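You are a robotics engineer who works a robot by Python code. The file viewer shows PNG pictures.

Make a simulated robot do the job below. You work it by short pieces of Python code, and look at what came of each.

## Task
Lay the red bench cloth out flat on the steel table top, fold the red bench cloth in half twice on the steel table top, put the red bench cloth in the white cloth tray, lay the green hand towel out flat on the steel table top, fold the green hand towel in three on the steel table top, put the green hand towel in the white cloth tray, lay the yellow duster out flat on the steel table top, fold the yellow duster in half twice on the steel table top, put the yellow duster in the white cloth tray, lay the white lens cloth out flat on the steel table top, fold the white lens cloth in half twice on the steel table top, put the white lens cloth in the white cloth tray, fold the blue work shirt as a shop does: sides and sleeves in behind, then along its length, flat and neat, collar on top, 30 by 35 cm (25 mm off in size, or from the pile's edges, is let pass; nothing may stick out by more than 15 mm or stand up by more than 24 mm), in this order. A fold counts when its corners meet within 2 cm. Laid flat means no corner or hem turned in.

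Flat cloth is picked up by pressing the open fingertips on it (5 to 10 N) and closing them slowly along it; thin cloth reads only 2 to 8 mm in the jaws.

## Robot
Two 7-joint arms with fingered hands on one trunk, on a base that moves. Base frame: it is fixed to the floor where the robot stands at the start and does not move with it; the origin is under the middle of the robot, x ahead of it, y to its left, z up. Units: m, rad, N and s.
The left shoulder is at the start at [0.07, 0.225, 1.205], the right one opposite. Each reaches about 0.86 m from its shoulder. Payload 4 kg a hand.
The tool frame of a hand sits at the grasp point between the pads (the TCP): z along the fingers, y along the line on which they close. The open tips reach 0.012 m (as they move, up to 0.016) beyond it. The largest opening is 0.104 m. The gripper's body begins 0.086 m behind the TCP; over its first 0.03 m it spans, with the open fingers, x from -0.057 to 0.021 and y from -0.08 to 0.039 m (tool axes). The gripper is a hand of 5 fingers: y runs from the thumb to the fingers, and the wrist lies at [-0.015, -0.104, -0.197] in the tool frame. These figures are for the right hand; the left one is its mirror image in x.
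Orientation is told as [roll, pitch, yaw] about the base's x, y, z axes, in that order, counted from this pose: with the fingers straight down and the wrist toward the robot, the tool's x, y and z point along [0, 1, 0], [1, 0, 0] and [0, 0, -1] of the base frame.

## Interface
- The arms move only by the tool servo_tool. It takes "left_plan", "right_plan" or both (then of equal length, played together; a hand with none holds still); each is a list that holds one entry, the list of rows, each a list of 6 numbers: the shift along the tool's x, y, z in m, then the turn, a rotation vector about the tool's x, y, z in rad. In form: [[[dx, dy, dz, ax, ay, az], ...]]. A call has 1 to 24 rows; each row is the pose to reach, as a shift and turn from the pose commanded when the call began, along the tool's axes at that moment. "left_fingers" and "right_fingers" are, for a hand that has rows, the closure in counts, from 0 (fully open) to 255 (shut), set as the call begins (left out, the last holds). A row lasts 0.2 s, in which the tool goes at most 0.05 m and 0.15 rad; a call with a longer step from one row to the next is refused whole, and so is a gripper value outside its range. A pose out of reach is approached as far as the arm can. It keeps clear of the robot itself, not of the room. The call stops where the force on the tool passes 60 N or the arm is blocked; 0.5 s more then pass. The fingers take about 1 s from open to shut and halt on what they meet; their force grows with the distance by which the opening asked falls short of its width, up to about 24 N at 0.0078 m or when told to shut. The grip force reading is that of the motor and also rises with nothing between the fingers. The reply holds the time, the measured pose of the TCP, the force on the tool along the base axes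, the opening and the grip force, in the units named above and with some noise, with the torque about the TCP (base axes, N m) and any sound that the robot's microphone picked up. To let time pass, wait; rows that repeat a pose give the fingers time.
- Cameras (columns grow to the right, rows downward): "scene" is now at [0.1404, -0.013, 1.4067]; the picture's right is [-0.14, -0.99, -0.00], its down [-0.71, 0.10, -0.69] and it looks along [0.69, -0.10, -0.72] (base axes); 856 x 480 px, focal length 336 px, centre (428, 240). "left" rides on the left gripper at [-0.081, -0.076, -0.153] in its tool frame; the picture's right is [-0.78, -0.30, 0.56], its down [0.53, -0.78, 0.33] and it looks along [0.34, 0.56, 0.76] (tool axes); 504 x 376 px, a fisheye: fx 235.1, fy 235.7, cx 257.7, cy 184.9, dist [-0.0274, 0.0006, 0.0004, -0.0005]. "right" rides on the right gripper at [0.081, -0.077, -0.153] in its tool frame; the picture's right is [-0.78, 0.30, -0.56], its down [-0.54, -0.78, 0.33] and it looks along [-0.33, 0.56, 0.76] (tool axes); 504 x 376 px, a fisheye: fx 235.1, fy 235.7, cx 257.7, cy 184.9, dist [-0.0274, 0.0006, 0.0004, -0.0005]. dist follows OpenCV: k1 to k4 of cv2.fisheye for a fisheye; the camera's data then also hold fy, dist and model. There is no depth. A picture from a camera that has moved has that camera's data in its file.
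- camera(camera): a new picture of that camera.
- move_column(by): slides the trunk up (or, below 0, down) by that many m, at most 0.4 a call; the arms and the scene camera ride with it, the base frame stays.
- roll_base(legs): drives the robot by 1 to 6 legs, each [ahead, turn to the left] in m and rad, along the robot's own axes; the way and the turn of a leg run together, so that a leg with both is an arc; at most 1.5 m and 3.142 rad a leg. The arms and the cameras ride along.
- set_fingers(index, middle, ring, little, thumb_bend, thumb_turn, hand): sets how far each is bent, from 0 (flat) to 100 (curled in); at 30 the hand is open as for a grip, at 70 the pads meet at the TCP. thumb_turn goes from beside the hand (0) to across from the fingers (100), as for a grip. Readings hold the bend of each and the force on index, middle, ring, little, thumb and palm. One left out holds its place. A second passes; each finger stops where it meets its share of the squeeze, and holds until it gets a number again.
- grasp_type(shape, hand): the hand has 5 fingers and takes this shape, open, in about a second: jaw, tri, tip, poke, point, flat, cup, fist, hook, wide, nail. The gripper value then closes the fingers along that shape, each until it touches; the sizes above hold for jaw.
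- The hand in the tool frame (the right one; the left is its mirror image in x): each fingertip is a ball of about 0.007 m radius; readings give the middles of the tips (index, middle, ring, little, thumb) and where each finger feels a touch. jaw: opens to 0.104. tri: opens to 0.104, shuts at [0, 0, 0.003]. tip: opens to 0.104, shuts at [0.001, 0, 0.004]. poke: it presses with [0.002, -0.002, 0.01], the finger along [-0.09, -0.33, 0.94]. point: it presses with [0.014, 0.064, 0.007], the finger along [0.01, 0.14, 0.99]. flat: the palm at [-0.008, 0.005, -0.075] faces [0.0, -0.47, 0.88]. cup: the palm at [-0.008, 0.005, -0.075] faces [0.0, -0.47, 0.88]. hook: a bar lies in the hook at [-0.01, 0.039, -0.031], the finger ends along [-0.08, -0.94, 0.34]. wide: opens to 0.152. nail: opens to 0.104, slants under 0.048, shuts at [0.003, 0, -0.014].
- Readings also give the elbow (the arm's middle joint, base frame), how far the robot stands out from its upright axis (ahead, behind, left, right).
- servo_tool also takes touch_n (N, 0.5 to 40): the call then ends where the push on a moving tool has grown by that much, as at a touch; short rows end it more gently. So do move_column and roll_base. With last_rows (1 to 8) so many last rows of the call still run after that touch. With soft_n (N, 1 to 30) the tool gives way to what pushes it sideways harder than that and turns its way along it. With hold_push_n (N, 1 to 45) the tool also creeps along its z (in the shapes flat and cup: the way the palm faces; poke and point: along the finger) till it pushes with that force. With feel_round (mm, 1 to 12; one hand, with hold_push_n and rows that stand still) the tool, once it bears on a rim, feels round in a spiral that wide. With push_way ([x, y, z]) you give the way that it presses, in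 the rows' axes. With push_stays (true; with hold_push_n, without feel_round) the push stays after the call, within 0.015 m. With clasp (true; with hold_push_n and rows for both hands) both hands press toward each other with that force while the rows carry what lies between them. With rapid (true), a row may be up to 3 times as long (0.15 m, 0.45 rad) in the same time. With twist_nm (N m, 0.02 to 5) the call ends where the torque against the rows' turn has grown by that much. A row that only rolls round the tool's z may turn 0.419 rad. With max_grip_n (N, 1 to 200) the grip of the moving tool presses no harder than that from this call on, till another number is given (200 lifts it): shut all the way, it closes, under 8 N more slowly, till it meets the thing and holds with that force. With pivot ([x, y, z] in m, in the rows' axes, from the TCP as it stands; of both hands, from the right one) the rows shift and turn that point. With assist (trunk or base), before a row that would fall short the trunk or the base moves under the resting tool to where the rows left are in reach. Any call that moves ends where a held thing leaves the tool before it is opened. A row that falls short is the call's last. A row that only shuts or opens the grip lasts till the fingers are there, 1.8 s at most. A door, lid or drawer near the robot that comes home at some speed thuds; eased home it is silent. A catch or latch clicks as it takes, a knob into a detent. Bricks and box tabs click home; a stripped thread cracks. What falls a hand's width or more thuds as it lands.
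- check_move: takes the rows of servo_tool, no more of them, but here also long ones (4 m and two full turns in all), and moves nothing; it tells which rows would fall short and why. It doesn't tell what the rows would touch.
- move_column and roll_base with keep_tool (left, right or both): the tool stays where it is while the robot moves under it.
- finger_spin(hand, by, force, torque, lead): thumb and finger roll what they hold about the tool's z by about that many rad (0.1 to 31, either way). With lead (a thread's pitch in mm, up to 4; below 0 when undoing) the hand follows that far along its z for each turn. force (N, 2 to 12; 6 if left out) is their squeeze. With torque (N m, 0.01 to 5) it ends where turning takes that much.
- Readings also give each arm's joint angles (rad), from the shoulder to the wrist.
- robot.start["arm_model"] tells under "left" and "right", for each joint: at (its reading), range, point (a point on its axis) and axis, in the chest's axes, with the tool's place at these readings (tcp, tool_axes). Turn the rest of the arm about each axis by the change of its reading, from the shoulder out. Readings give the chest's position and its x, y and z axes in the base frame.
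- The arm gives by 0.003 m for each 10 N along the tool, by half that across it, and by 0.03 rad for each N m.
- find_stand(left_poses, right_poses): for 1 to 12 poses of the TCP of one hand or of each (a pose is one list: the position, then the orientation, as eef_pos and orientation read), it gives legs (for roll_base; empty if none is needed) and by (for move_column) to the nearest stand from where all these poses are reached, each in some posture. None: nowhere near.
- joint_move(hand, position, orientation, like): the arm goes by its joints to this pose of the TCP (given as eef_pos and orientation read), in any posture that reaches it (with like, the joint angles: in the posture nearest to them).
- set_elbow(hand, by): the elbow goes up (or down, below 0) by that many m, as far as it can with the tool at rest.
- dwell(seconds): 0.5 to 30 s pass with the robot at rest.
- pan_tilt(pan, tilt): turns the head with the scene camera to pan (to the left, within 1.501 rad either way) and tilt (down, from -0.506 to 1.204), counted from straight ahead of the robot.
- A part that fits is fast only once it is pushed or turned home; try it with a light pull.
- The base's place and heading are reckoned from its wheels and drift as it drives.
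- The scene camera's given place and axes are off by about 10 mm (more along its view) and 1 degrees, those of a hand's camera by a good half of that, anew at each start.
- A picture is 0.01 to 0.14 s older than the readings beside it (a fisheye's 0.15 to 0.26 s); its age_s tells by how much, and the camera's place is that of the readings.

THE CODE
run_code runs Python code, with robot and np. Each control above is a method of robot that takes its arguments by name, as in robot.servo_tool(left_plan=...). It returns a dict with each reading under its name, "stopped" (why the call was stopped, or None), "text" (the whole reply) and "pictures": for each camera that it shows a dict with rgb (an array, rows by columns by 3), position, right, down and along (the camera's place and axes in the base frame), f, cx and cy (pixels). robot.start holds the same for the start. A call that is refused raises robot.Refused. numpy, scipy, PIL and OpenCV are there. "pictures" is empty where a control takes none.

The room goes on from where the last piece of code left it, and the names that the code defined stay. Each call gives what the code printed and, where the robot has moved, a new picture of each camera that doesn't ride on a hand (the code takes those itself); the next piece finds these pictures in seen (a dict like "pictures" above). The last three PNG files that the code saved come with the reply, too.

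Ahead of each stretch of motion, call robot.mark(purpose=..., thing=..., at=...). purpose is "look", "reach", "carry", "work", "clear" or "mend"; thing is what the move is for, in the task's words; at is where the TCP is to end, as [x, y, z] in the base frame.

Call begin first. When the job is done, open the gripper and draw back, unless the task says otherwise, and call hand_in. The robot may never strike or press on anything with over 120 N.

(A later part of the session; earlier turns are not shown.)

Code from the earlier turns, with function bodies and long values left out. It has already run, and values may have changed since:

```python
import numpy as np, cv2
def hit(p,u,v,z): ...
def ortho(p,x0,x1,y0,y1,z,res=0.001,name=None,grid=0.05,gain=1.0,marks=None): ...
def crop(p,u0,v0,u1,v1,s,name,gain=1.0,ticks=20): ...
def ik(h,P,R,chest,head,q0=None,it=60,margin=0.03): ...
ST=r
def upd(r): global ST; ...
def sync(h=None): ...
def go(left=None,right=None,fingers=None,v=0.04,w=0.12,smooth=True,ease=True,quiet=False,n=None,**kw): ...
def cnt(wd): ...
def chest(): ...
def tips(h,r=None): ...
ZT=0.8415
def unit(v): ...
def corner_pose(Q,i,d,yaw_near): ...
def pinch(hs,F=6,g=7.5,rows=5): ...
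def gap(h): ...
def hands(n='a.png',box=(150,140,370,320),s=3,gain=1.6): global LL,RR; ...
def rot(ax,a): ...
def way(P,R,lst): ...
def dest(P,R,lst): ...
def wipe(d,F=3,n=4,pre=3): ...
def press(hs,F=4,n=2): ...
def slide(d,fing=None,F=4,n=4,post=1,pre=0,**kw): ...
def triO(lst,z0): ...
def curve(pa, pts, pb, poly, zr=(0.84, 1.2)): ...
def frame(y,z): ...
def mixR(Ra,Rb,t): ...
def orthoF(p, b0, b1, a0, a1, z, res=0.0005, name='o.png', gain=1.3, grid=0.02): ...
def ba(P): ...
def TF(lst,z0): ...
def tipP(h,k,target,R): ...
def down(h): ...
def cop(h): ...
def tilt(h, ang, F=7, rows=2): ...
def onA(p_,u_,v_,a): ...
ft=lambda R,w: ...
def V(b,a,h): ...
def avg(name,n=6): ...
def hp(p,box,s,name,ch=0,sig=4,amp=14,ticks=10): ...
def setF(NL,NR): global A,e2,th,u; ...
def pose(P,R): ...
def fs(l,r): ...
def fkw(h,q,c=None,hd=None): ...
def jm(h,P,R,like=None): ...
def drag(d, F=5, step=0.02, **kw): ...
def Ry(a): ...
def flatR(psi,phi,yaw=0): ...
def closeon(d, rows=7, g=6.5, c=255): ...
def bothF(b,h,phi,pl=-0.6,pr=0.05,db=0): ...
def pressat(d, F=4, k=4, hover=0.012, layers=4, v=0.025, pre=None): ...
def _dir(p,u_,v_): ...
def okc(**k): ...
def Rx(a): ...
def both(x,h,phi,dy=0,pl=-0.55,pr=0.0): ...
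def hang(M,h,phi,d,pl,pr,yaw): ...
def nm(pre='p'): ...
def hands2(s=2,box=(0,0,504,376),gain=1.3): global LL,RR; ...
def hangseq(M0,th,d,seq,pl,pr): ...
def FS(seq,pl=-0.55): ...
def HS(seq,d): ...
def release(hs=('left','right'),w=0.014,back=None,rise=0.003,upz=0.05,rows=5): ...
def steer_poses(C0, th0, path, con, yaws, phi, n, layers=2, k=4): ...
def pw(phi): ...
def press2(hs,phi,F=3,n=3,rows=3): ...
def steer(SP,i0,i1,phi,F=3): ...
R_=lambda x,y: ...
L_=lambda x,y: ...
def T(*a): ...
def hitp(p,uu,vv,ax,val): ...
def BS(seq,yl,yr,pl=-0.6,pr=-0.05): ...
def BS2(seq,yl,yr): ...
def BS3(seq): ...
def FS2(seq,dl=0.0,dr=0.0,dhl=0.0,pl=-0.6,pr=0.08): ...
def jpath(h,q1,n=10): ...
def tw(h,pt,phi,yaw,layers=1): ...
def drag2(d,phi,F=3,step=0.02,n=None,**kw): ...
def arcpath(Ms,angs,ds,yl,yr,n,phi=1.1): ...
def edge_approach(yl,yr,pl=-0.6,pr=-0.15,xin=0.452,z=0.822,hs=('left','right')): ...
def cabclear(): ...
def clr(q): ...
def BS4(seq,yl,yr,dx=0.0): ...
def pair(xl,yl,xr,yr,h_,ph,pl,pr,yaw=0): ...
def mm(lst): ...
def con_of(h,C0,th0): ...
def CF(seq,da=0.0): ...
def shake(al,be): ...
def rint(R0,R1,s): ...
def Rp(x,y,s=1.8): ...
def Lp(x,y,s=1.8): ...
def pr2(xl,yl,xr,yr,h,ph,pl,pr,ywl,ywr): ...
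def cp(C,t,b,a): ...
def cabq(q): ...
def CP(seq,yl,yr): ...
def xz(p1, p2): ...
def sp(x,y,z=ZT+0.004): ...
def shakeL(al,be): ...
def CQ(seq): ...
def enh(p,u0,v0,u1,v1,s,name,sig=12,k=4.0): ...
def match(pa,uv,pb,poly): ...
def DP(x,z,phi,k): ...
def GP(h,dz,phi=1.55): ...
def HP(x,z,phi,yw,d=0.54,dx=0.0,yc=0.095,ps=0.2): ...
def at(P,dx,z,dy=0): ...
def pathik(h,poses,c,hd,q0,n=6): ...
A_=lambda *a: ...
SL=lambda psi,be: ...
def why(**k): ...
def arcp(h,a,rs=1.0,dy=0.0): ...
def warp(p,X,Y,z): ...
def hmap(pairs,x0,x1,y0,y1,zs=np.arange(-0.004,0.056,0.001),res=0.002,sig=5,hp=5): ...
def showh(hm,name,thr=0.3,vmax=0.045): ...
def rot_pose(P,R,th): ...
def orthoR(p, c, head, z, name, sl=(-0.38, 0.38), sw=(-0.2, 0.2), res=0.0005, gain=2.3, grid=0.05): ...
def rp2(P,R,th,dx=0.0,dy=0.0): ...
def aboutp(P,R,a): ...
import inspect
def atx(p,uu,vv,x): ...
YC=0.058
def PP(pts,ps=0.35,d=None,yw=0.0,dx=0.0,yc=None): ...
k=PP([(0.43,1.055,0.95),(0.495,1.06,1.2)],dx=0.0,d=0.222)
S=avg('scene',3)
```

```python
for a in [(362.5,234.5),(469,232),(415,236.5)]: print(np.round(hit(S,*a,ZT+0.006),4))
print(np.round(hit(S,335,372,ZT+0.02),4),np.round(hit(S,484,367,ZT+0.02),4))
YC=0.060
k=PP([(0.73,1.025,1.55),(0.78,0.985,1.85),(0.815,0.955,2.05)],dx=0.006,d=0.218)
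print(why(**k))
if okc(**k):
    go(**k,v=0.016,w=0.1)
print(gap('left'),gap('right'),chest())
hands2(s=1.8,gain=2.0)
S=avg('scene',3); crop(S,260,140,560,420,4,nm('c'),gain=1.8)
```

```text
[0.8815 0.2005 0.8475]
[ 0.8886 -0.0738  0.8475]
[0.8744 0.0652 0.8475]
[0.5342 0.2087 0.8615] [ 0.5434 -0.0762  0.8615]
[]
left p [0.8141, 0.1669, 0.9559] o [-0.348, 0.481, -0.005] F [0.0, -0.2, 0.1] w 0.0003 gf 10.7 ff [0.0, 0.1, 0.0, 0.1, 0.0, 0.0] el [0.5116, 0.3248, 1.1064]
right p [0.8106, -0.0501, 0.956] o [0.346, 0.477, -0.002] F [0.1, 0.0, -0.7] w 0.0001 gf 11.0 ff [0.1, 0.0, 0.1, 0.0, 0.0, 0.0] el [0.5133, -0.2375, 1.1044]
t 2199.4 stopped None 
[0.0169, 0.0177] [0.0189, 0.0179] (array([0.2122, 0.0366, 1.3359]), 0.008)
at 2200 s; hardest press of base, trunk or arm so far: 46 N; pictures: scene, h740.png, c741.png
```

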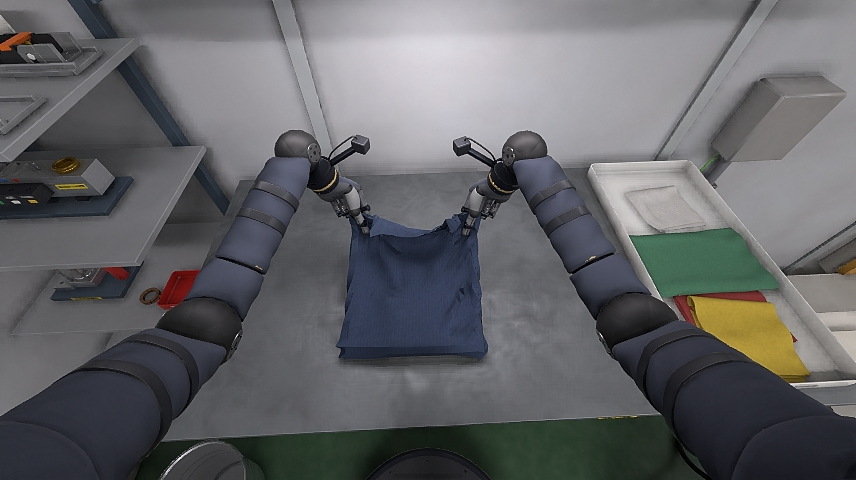

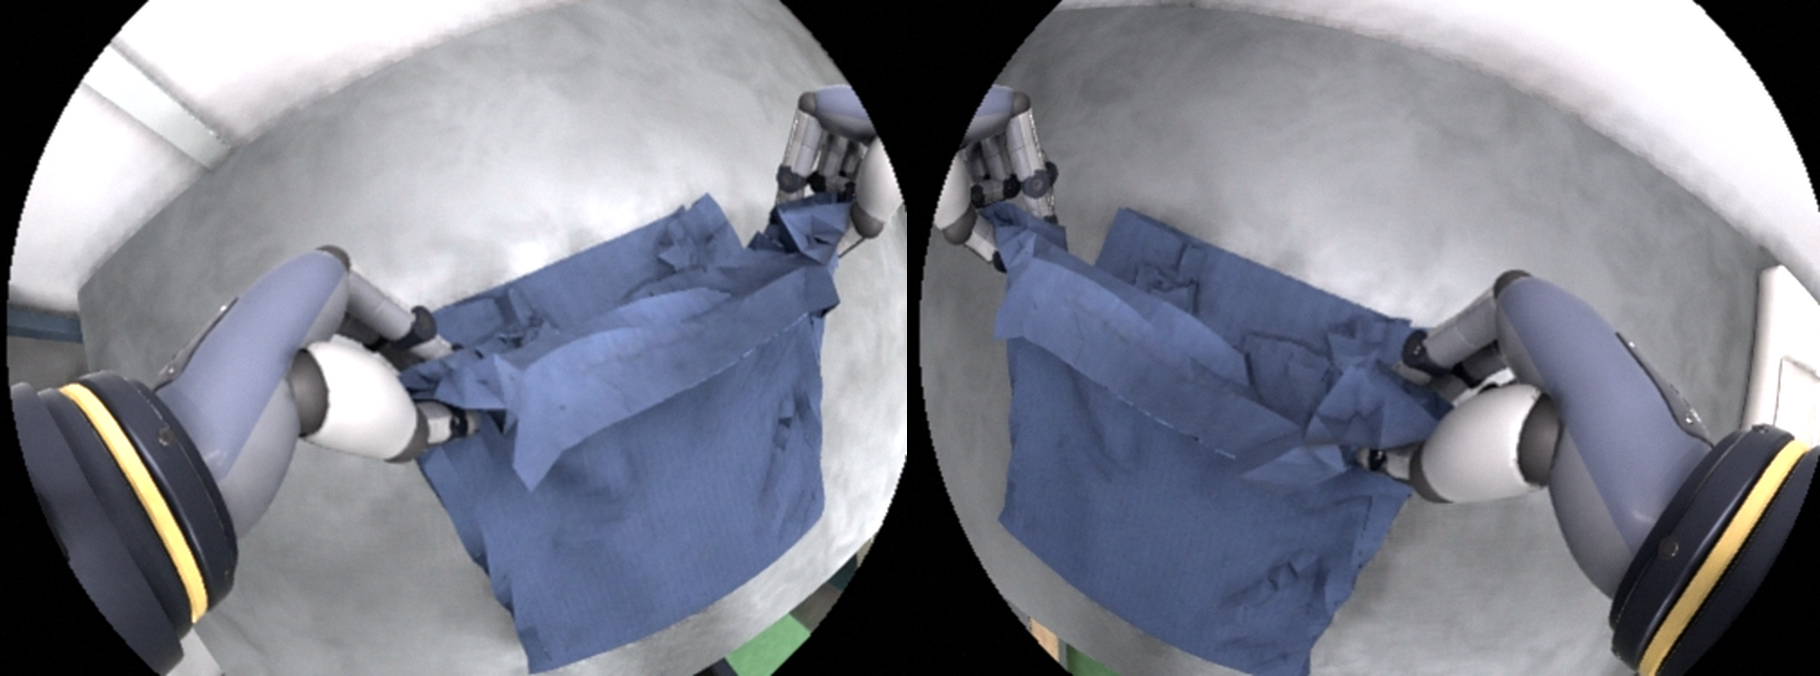

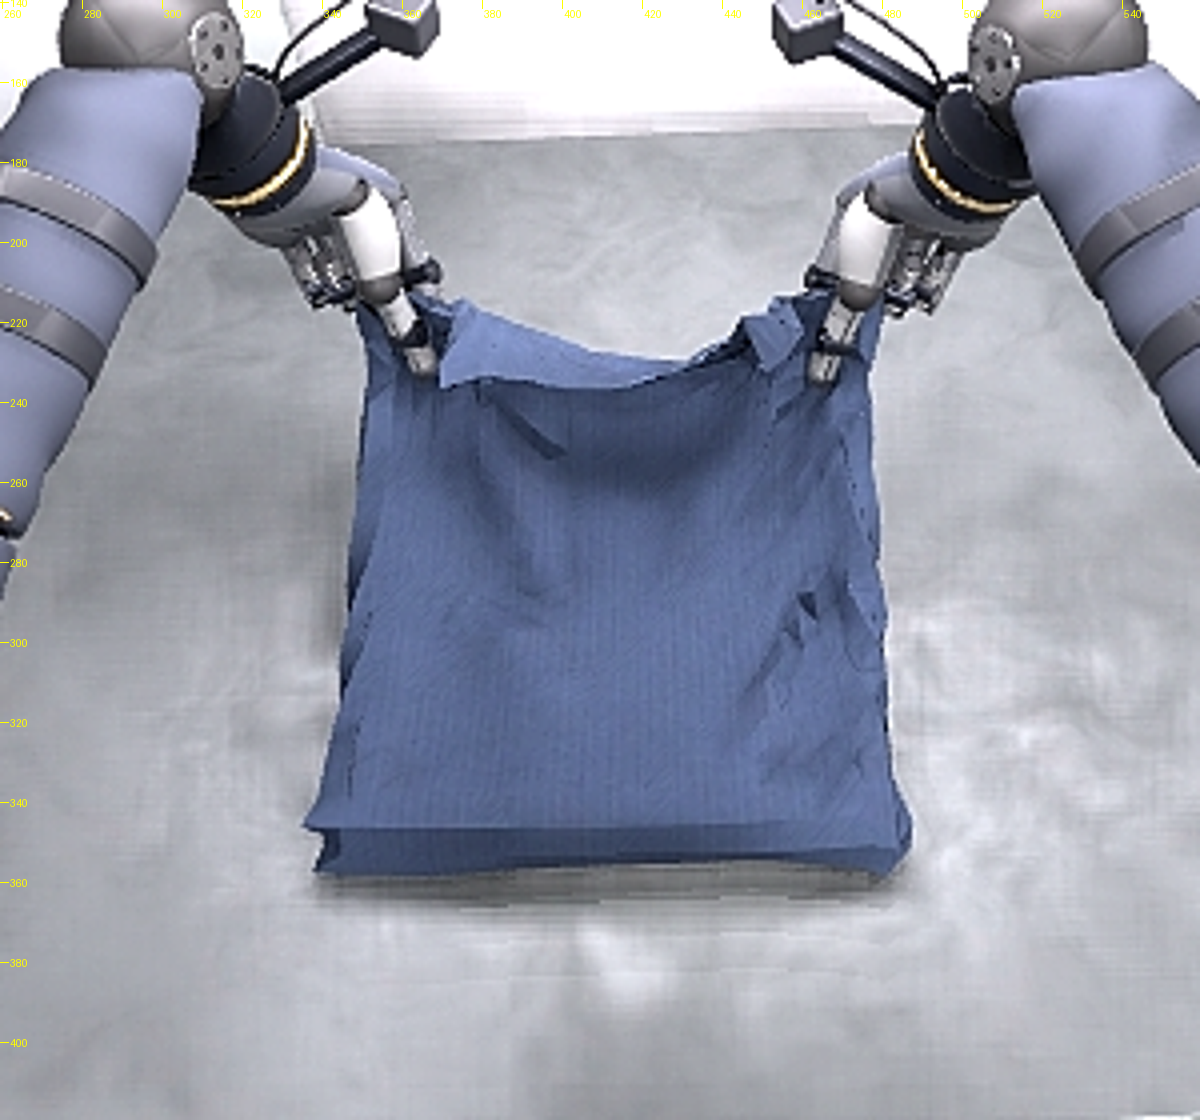

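```python
LL=avg('left',4);RR=avg('right',4)
T((S,335.5,346),(LL,294,373),(RR,51.7,289))
T((S,487.5,345),(LL,458,285))
for a in [(338,357),(415,355),(479,359)]: print(np.round(hit(S,*a,ZT+0.012),4))
T((S,369.5,236),(LL,295,272),(RR,48.5,187))
hm=hmap([(S,LL),(S,RR)],0.53,0.93,-0.13,0.25,zs=np.arange(0,0.14,0.002))
showh(hm,nm('m'),vmax=0.12)
crop(LL,220,100,480,376,4,nm('c'),gain=2.0)
crop(RR,30,100,310,376,4,nm('c'),gain=2.0)
```

```text
[0.578  0.2113 0.8735] [0.0023, 0.004, 0.0051]
[ 0.5778 -0.0799  0.8755] [0.0061, 0.0061]
[0.5653 0.2096 0.8535]
[0.5692 0.0569 0.8535]
[ 0.5612 -0.0695  0.8535]
[0.7675 0.1492 0.9813] [0.0024, 0.0024, 0.0029]
at 2200 s; hardest press of base, trunk or arm so far: 46 N; pictures: m742.png, c743.png, c744.png
```

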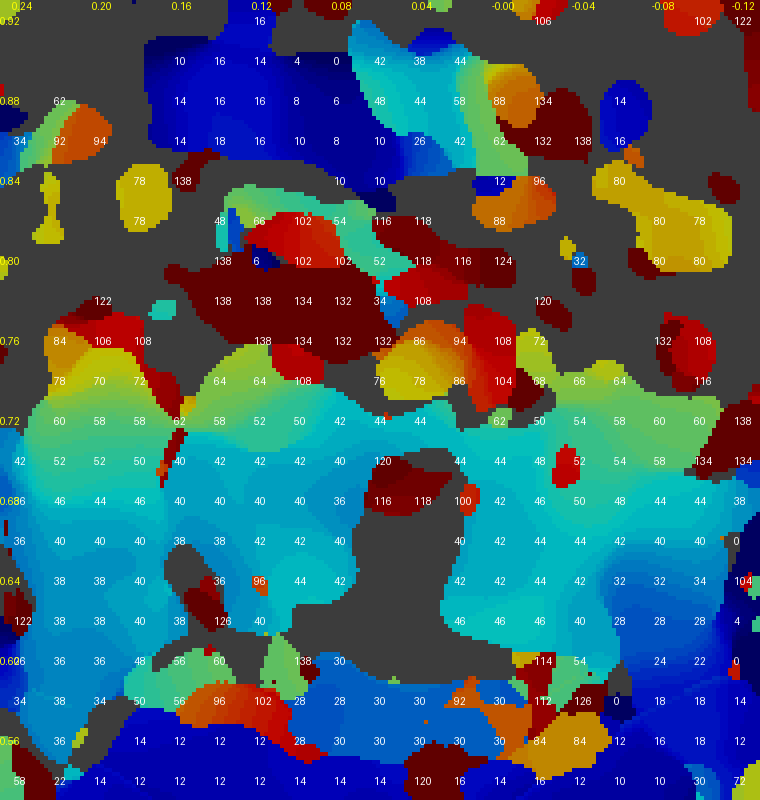

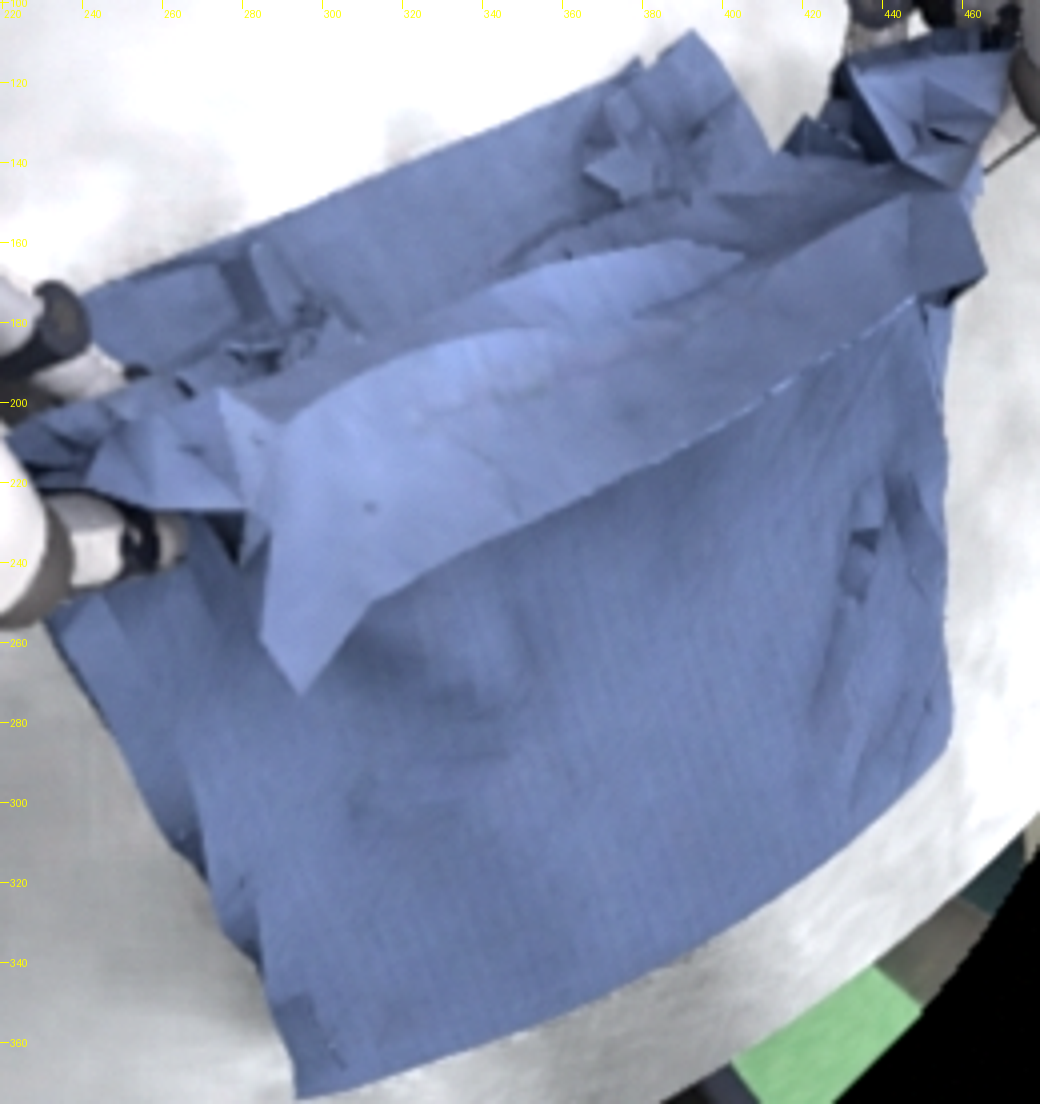

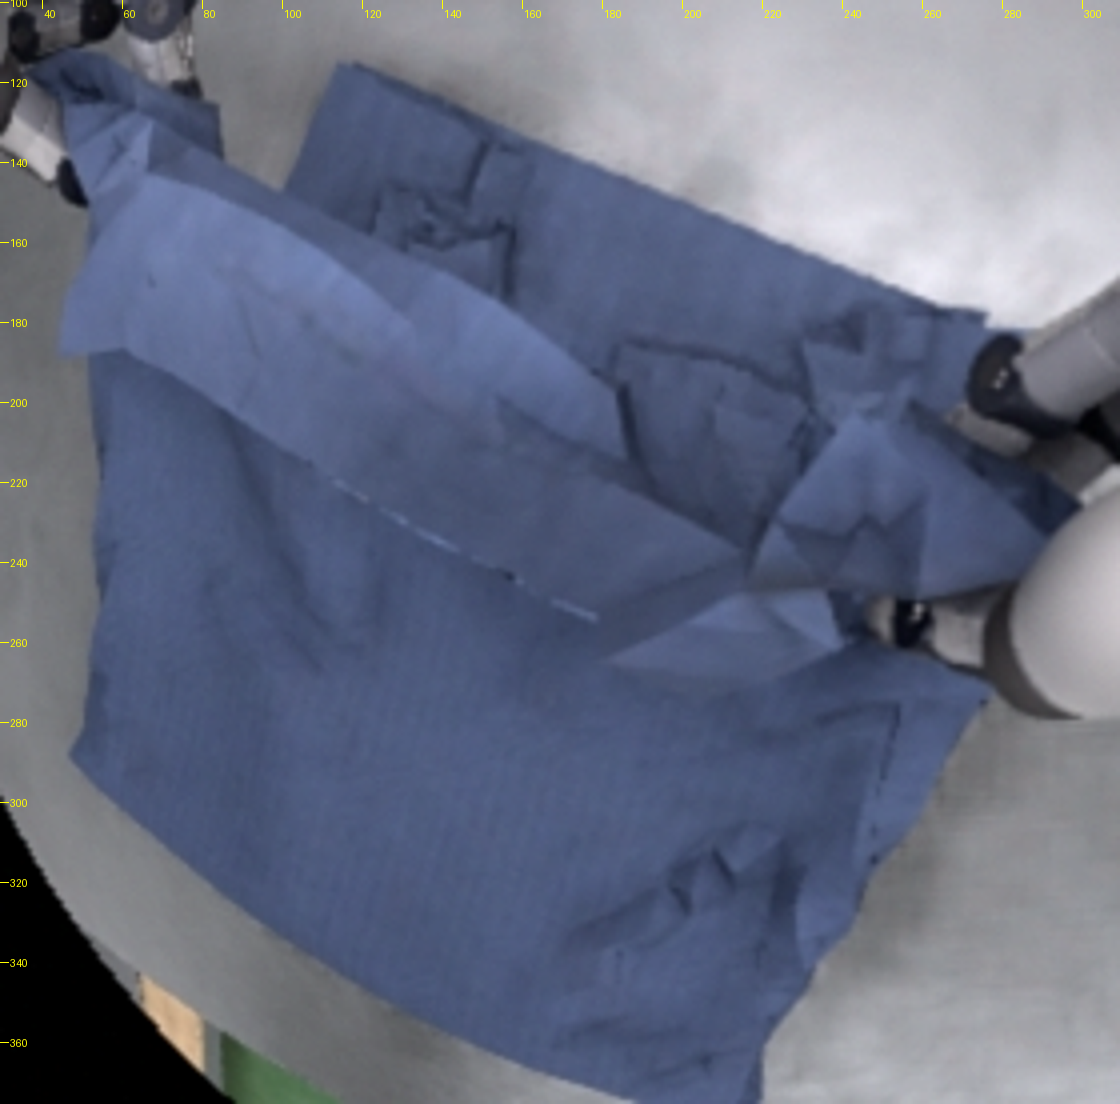

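```python
k=PP([(0.84,0.915,2.02),(0.858,0.878,1.98)],dx=0.006,d=0.220)
print(why(**k))
if okc(**k):
    go(**k,v=0.012,w=0.1)
print(gap('left'),gap('right'),chest()); print(tips('left'));print(tips('right'))
hands2(s=1.8,gain=1.8)
S=avg('scene',3); crop(S,300,180,520,380,6,nm('c'),gain=1.8)
```

```text
[]
left p [0.8589, 0.1703, 0.8768] o [-0.355, 0.408, -0.001] F [-0.8, -0.8, 0.3] w 0.0003 gf 10.7 ff [0.1, 0.0, 0.0, 0.0, 0.1, 0.0] el [0.5282, 0.2981, 1.1194]
right p [0.8527, -0.0498, 0.8766] o [0.35, 0.41, 0.0] F [-0.6, -0.7, -0.5] w 0.0001 gf 11.3 ff [0.1, 0.1, 0.0, 0.1, 0.0, 0.0] el [0.529, -0.2095, 1.1147]
t 2202.0 stopped None 
[0.0169, 0.0177] [0.0194, 0.0188] (array([0.2121, 0.0368, 1.336 ]), 0.008)
[[0.8619 0.1607 0.8749]
 [0.8596 0.1767 0.8676]
 [0.8762 0.217  0.9274]
 [0.8752 0.2291 0.9272]
 [0.8473 0.1688 0.8776]]
[[ 0.8571 -0.0402  0.8744]
 [ 0.8513 -0.0587  0.8663]
 [ 0.8698 -0.0956  0.9263]
 [ 0.8699 -0.1084  0.9269]
 [ 0.8397 -0.0485  0.8771]]
at 2203 s; hardest press of base, trunk or arm so far: 46 N; pictures: scene, h745.png, c746.png
```

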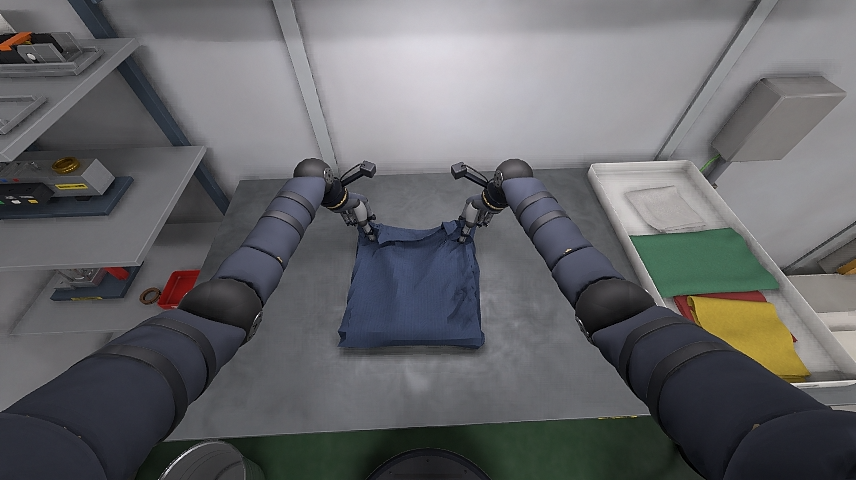

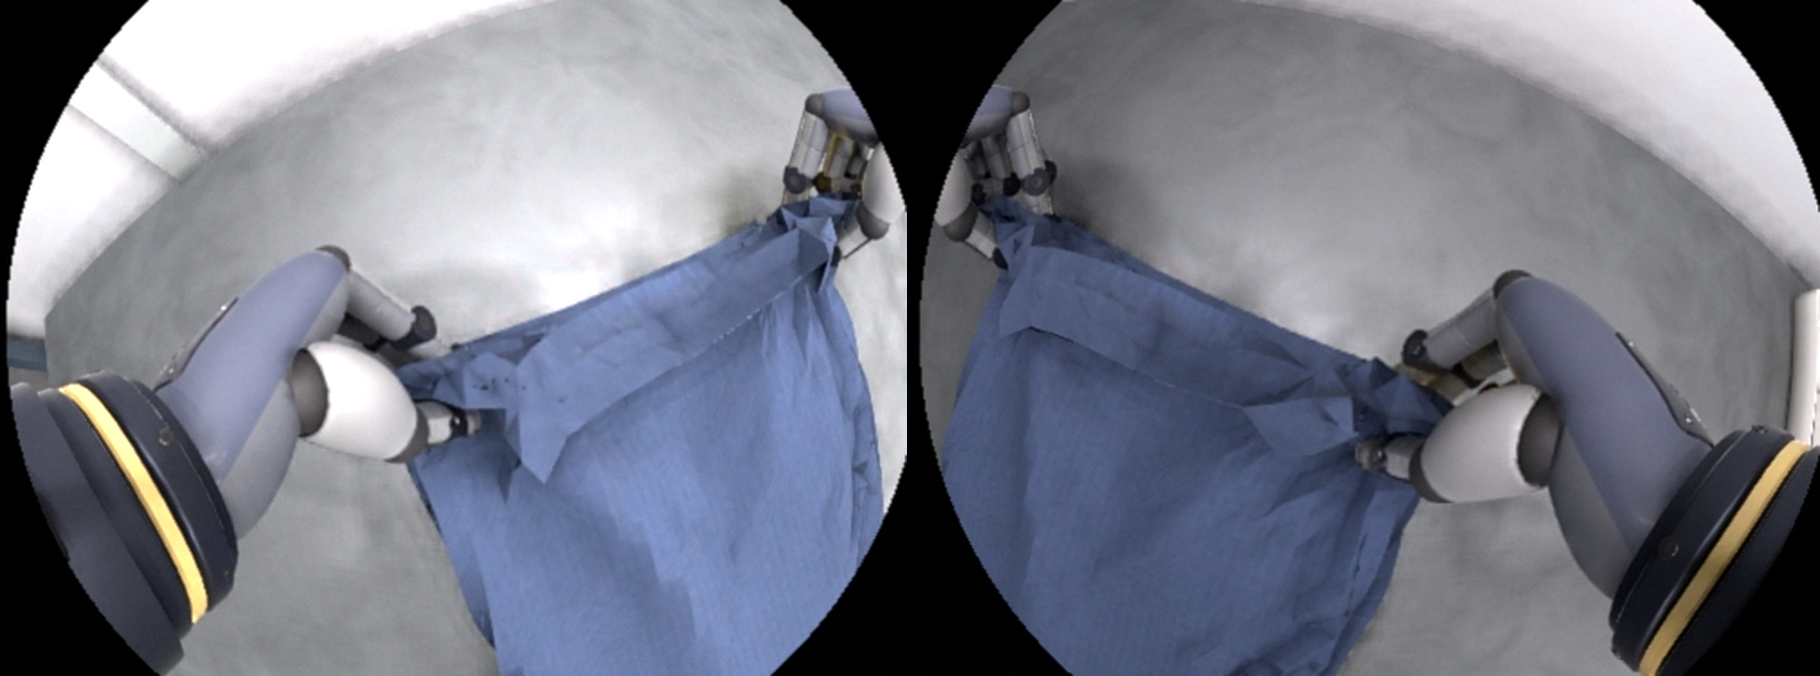

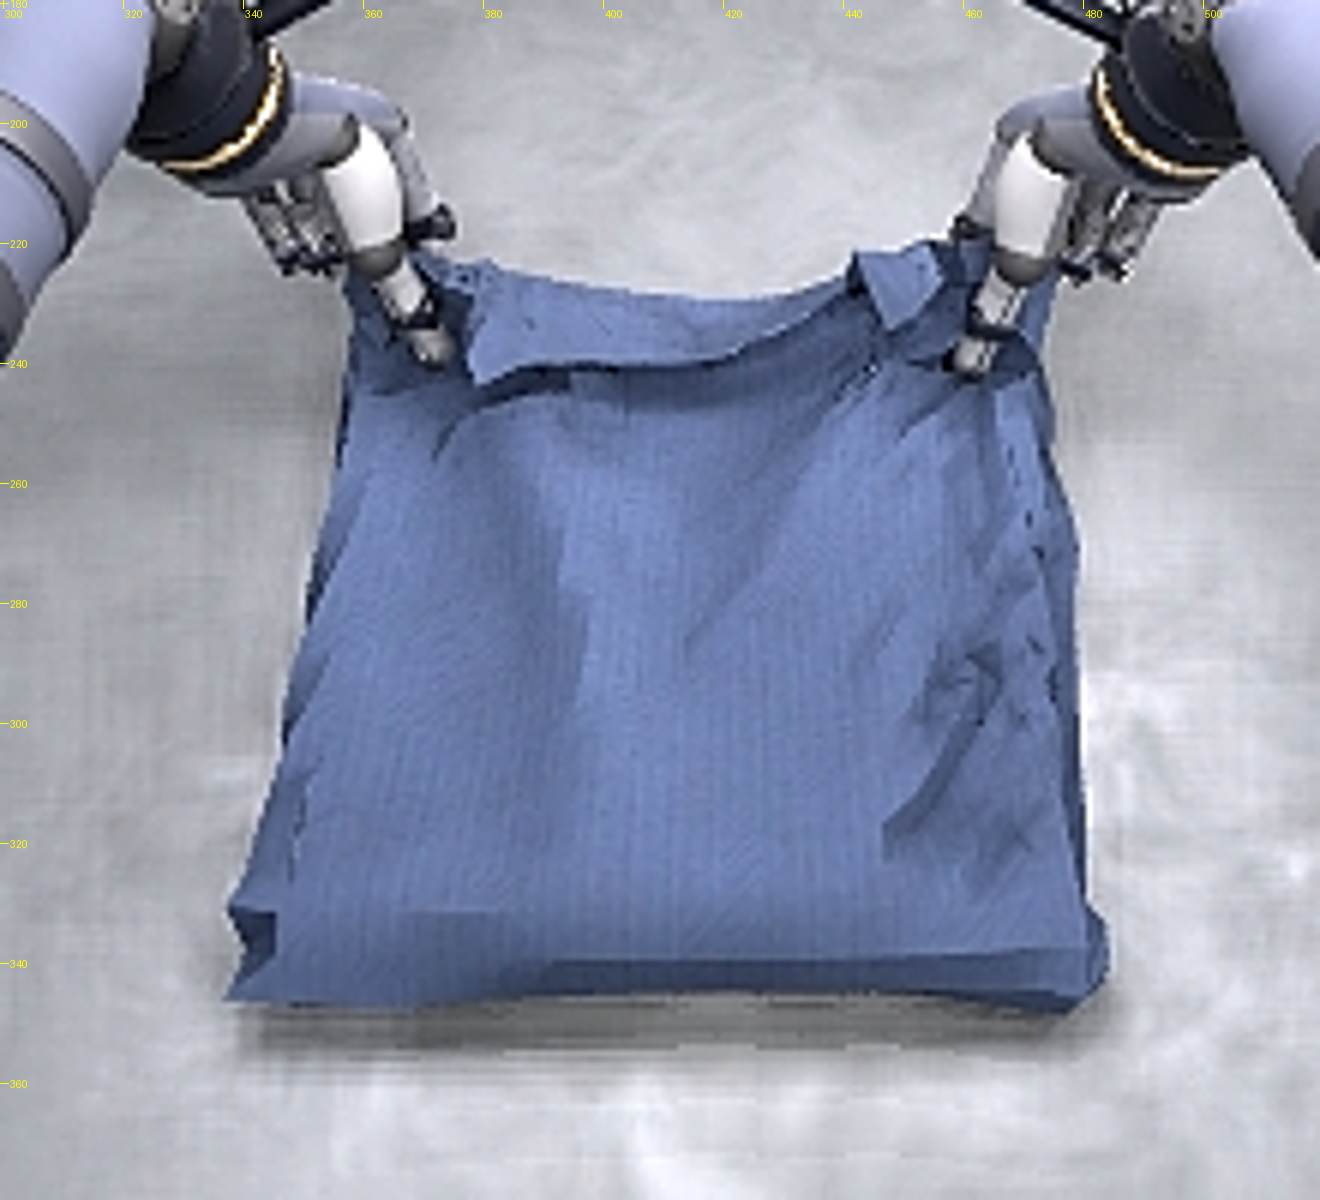

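```python
LL=avg('left',4);RR=avg('right',4)
for a in [(337.5,346),(370,347.5),(415,345),(476,348.5)]: print(np.round(hit(S,*a,ZT+0.014),4))
print('Ltip');T((S,379,243.5),(LL,302,268),(RR,51.5,187))
print('Rtip');T((S,447.5,234.5),(RR,207.5,253),(LL,465,148))
print('Rtip b');T((S,441.5,221.5),(RR,188,226),(LL,444,129))
ortho(S,0.53,0.98,-0.15,0.28,ZT+0.03,res=0.0005,name=nm('o'),grid=0.05,gain=2.0)
crop(LL,200,90,490,300,5,nm('c'),gain=2.0)
crop(RR,20,90,310,300,5,nm('c'),gain=2.4)
```

```text
[0.5868 0.214  0.8555]
[0.5836 0.148  0.8555]
[0.5887 0.0575 0.8555]
[ 0.5814 -0.0649  0.8555]
Ltip
[0.8106 0.1441 0.8995] [0.002, 0.002, 0.0023]
Rtip
[ 0.8297 -0.0173  0.9219] [0.0077, 0.0009, 0.0078]
Rtip b
[ 0.8493 -0.0001  0.9341] [0.0004, 0.0074, 0.0071]
at 2203 s; hardest press of base, trunk or arm so far: 46 N; pictures: o747.png, c748.png, c749.png
```

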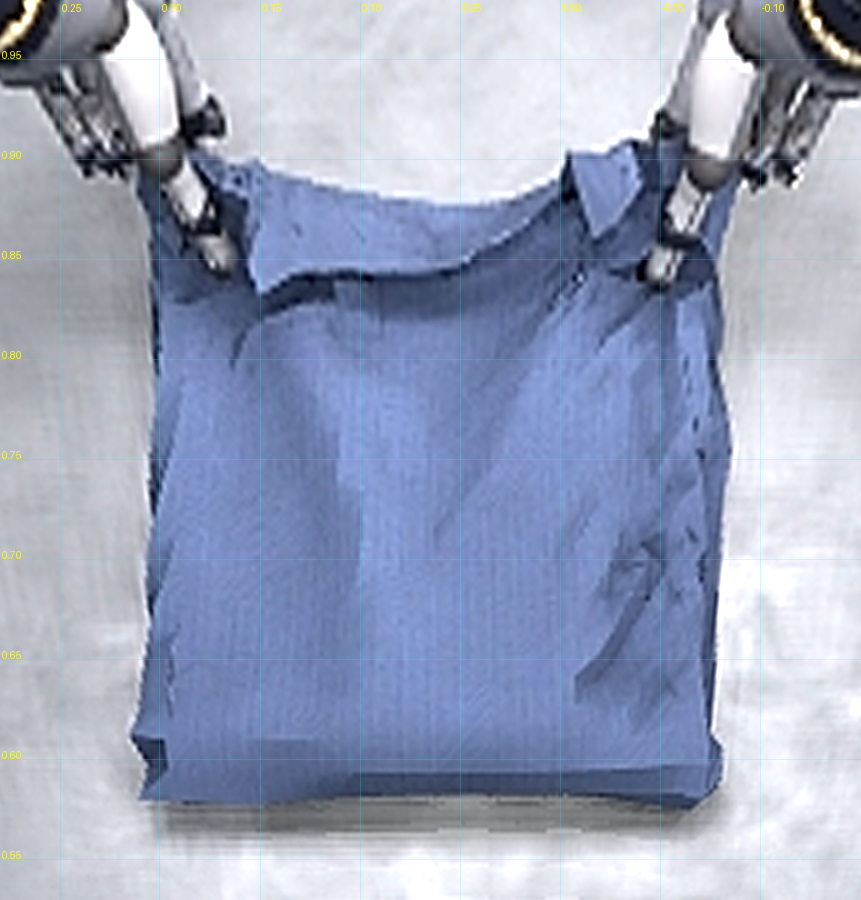

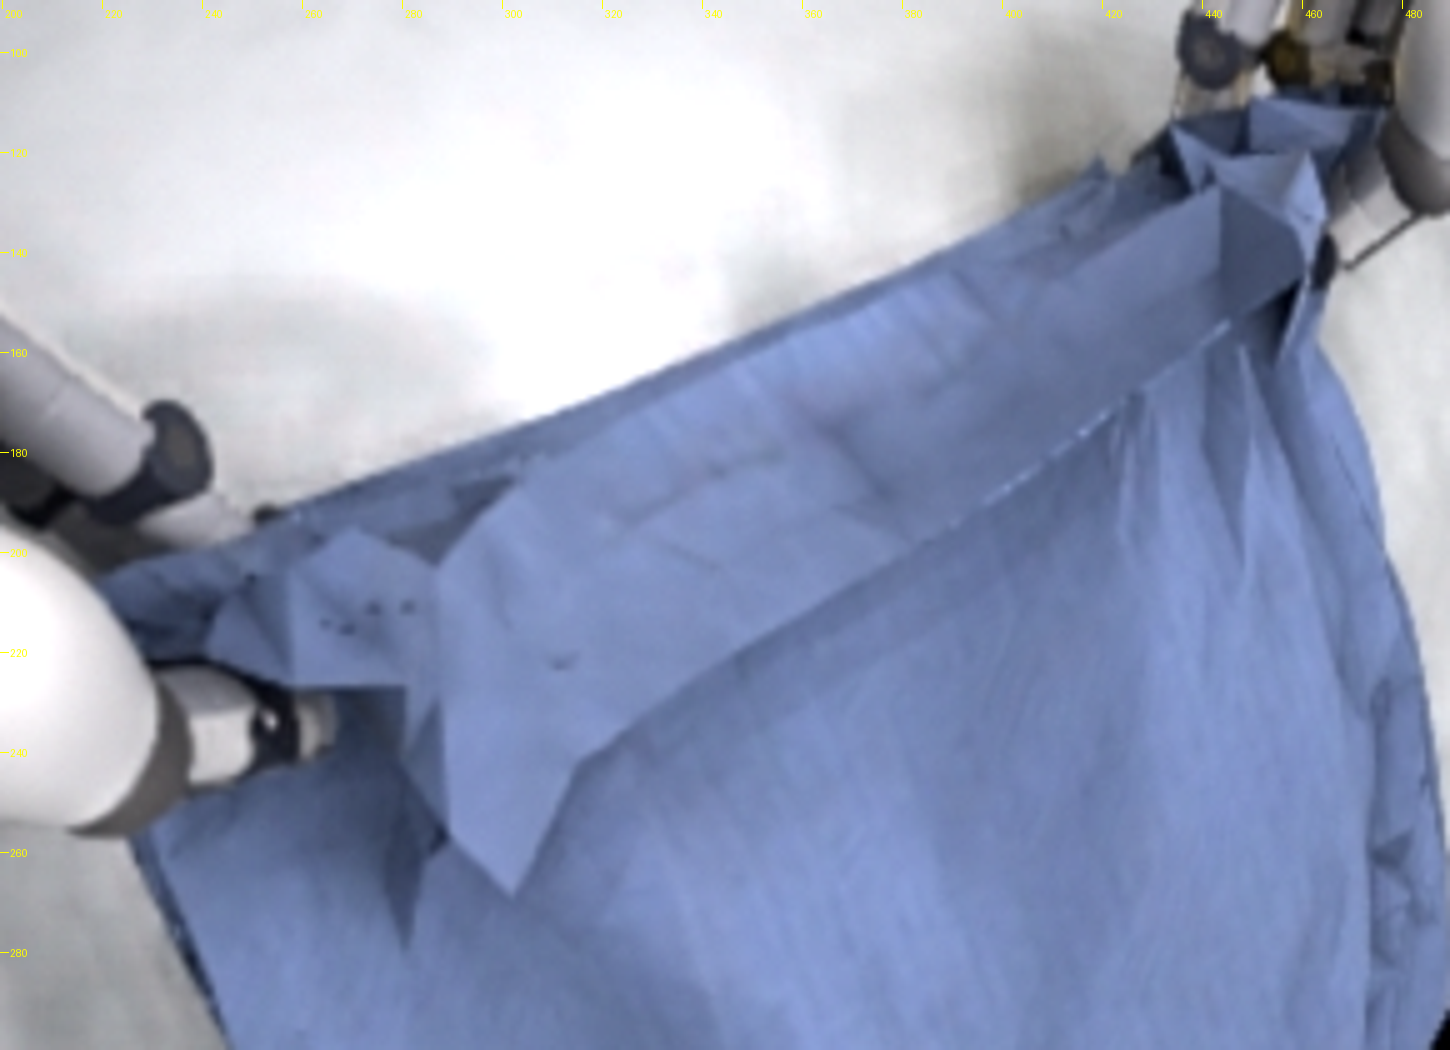

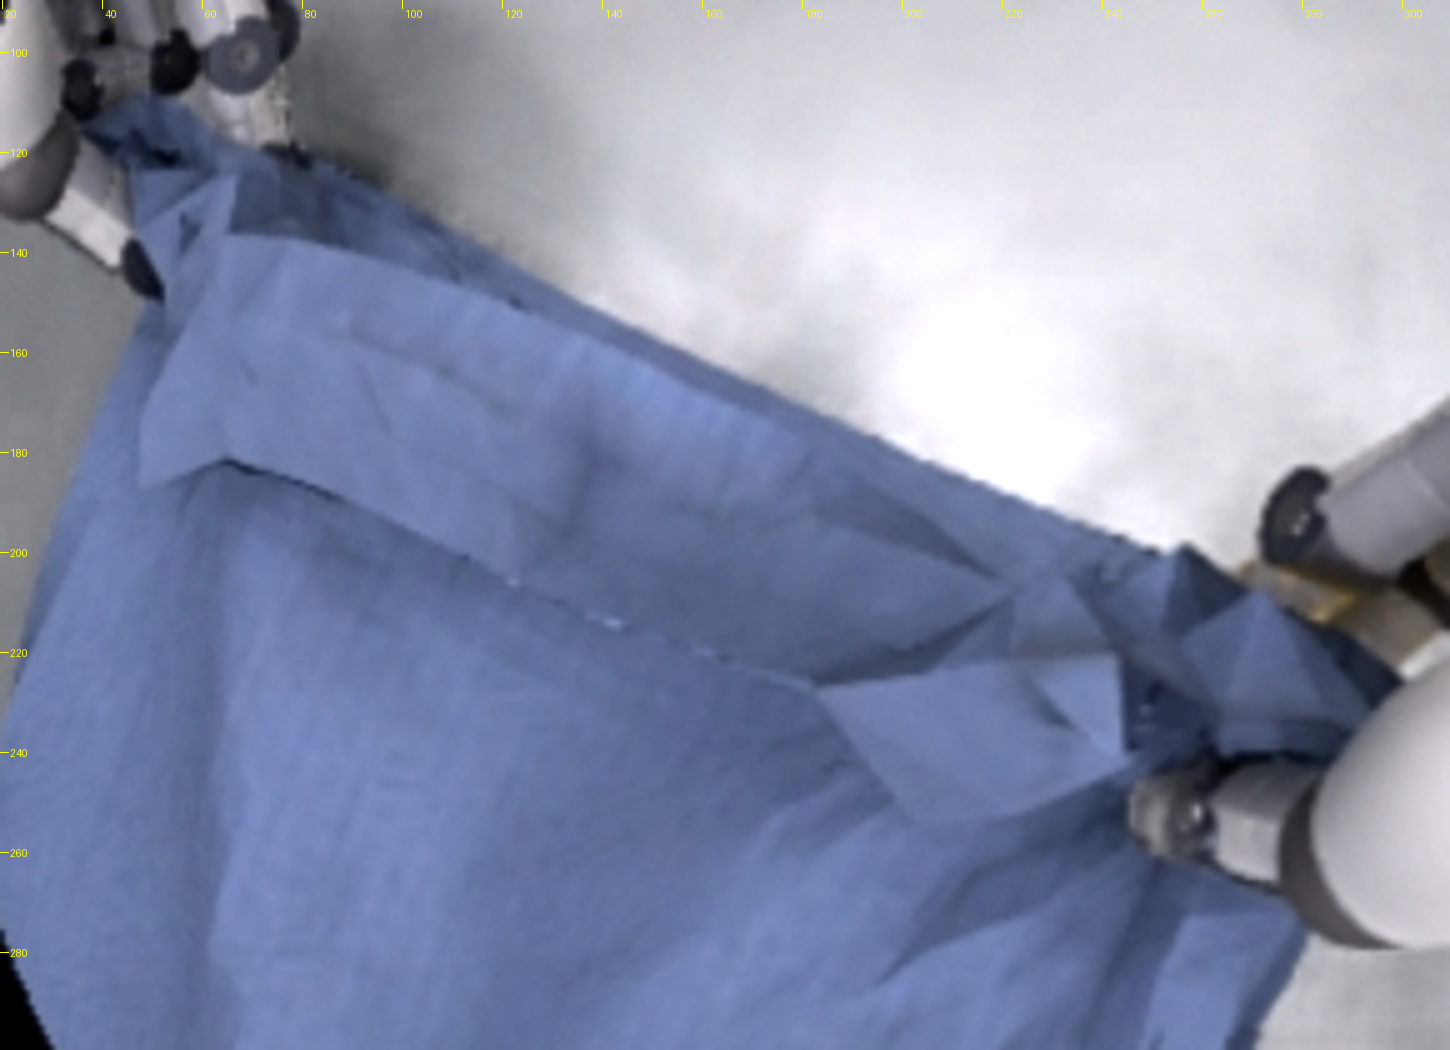

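```python
k1=PP([(0.870,0.882,1.92)],dx=0.006,d=0.220)
a=PP([(0.905,0.882,1.78)],dx=0.004,d=0.205); b=PP([(0.945,0.880,1.62)],dx=0.002,d=0.185); c=PP([(0.975,0.882,1.5)],dx=0.0,d=0.18)
k2={h:a[h]+b[h]+c[h] for h in a}
kk={h:k1[h]+k2[h] for h in a}
print(why(**kk))
if okc(**kk):
    go(**k1,fingers={'left':cnt(0.028),'right':cnt(0.028)},n=4,quiet=True)
    go(**k2,v=0.010,w=0.1)
print(tips('left'));print(tips('right'))
hands2(s=1.8,gain=1.8)
S=avg('scene',3); crop(S,300,170,520,370,6,nm('c'),gain=1.8)
```

```text
['right hand would fall short: row 4 (row 4: the arm is stretched; short by 0.008 m and 0.017 rad; another posture of the arm reaches the last pose; with assist the robot looks for a place from which the rows are in reach)']
[[0.8619 0.1607 0.8749]
 [0.8596 0.1767 0.8676]
 [0.8762 0.217  0.9274]
 [0.8752 0.2291 0.9272]
 [0.8473 0.1688 0.8776]]
[[ 0.8571 -0.0402  0.8744]
 [ 0.8513 -0.0587  0.8663]
 [ 0.8698 -0.0956  0.9263]
 [ 0.8699 -0.1084  0.9269]
 [ 0.8397 -0.0485  0.8771]]
at 2203 s; hardest press of base, trunk or arm so far: 46 N; pictures: scene, h750.png, c751.png
```

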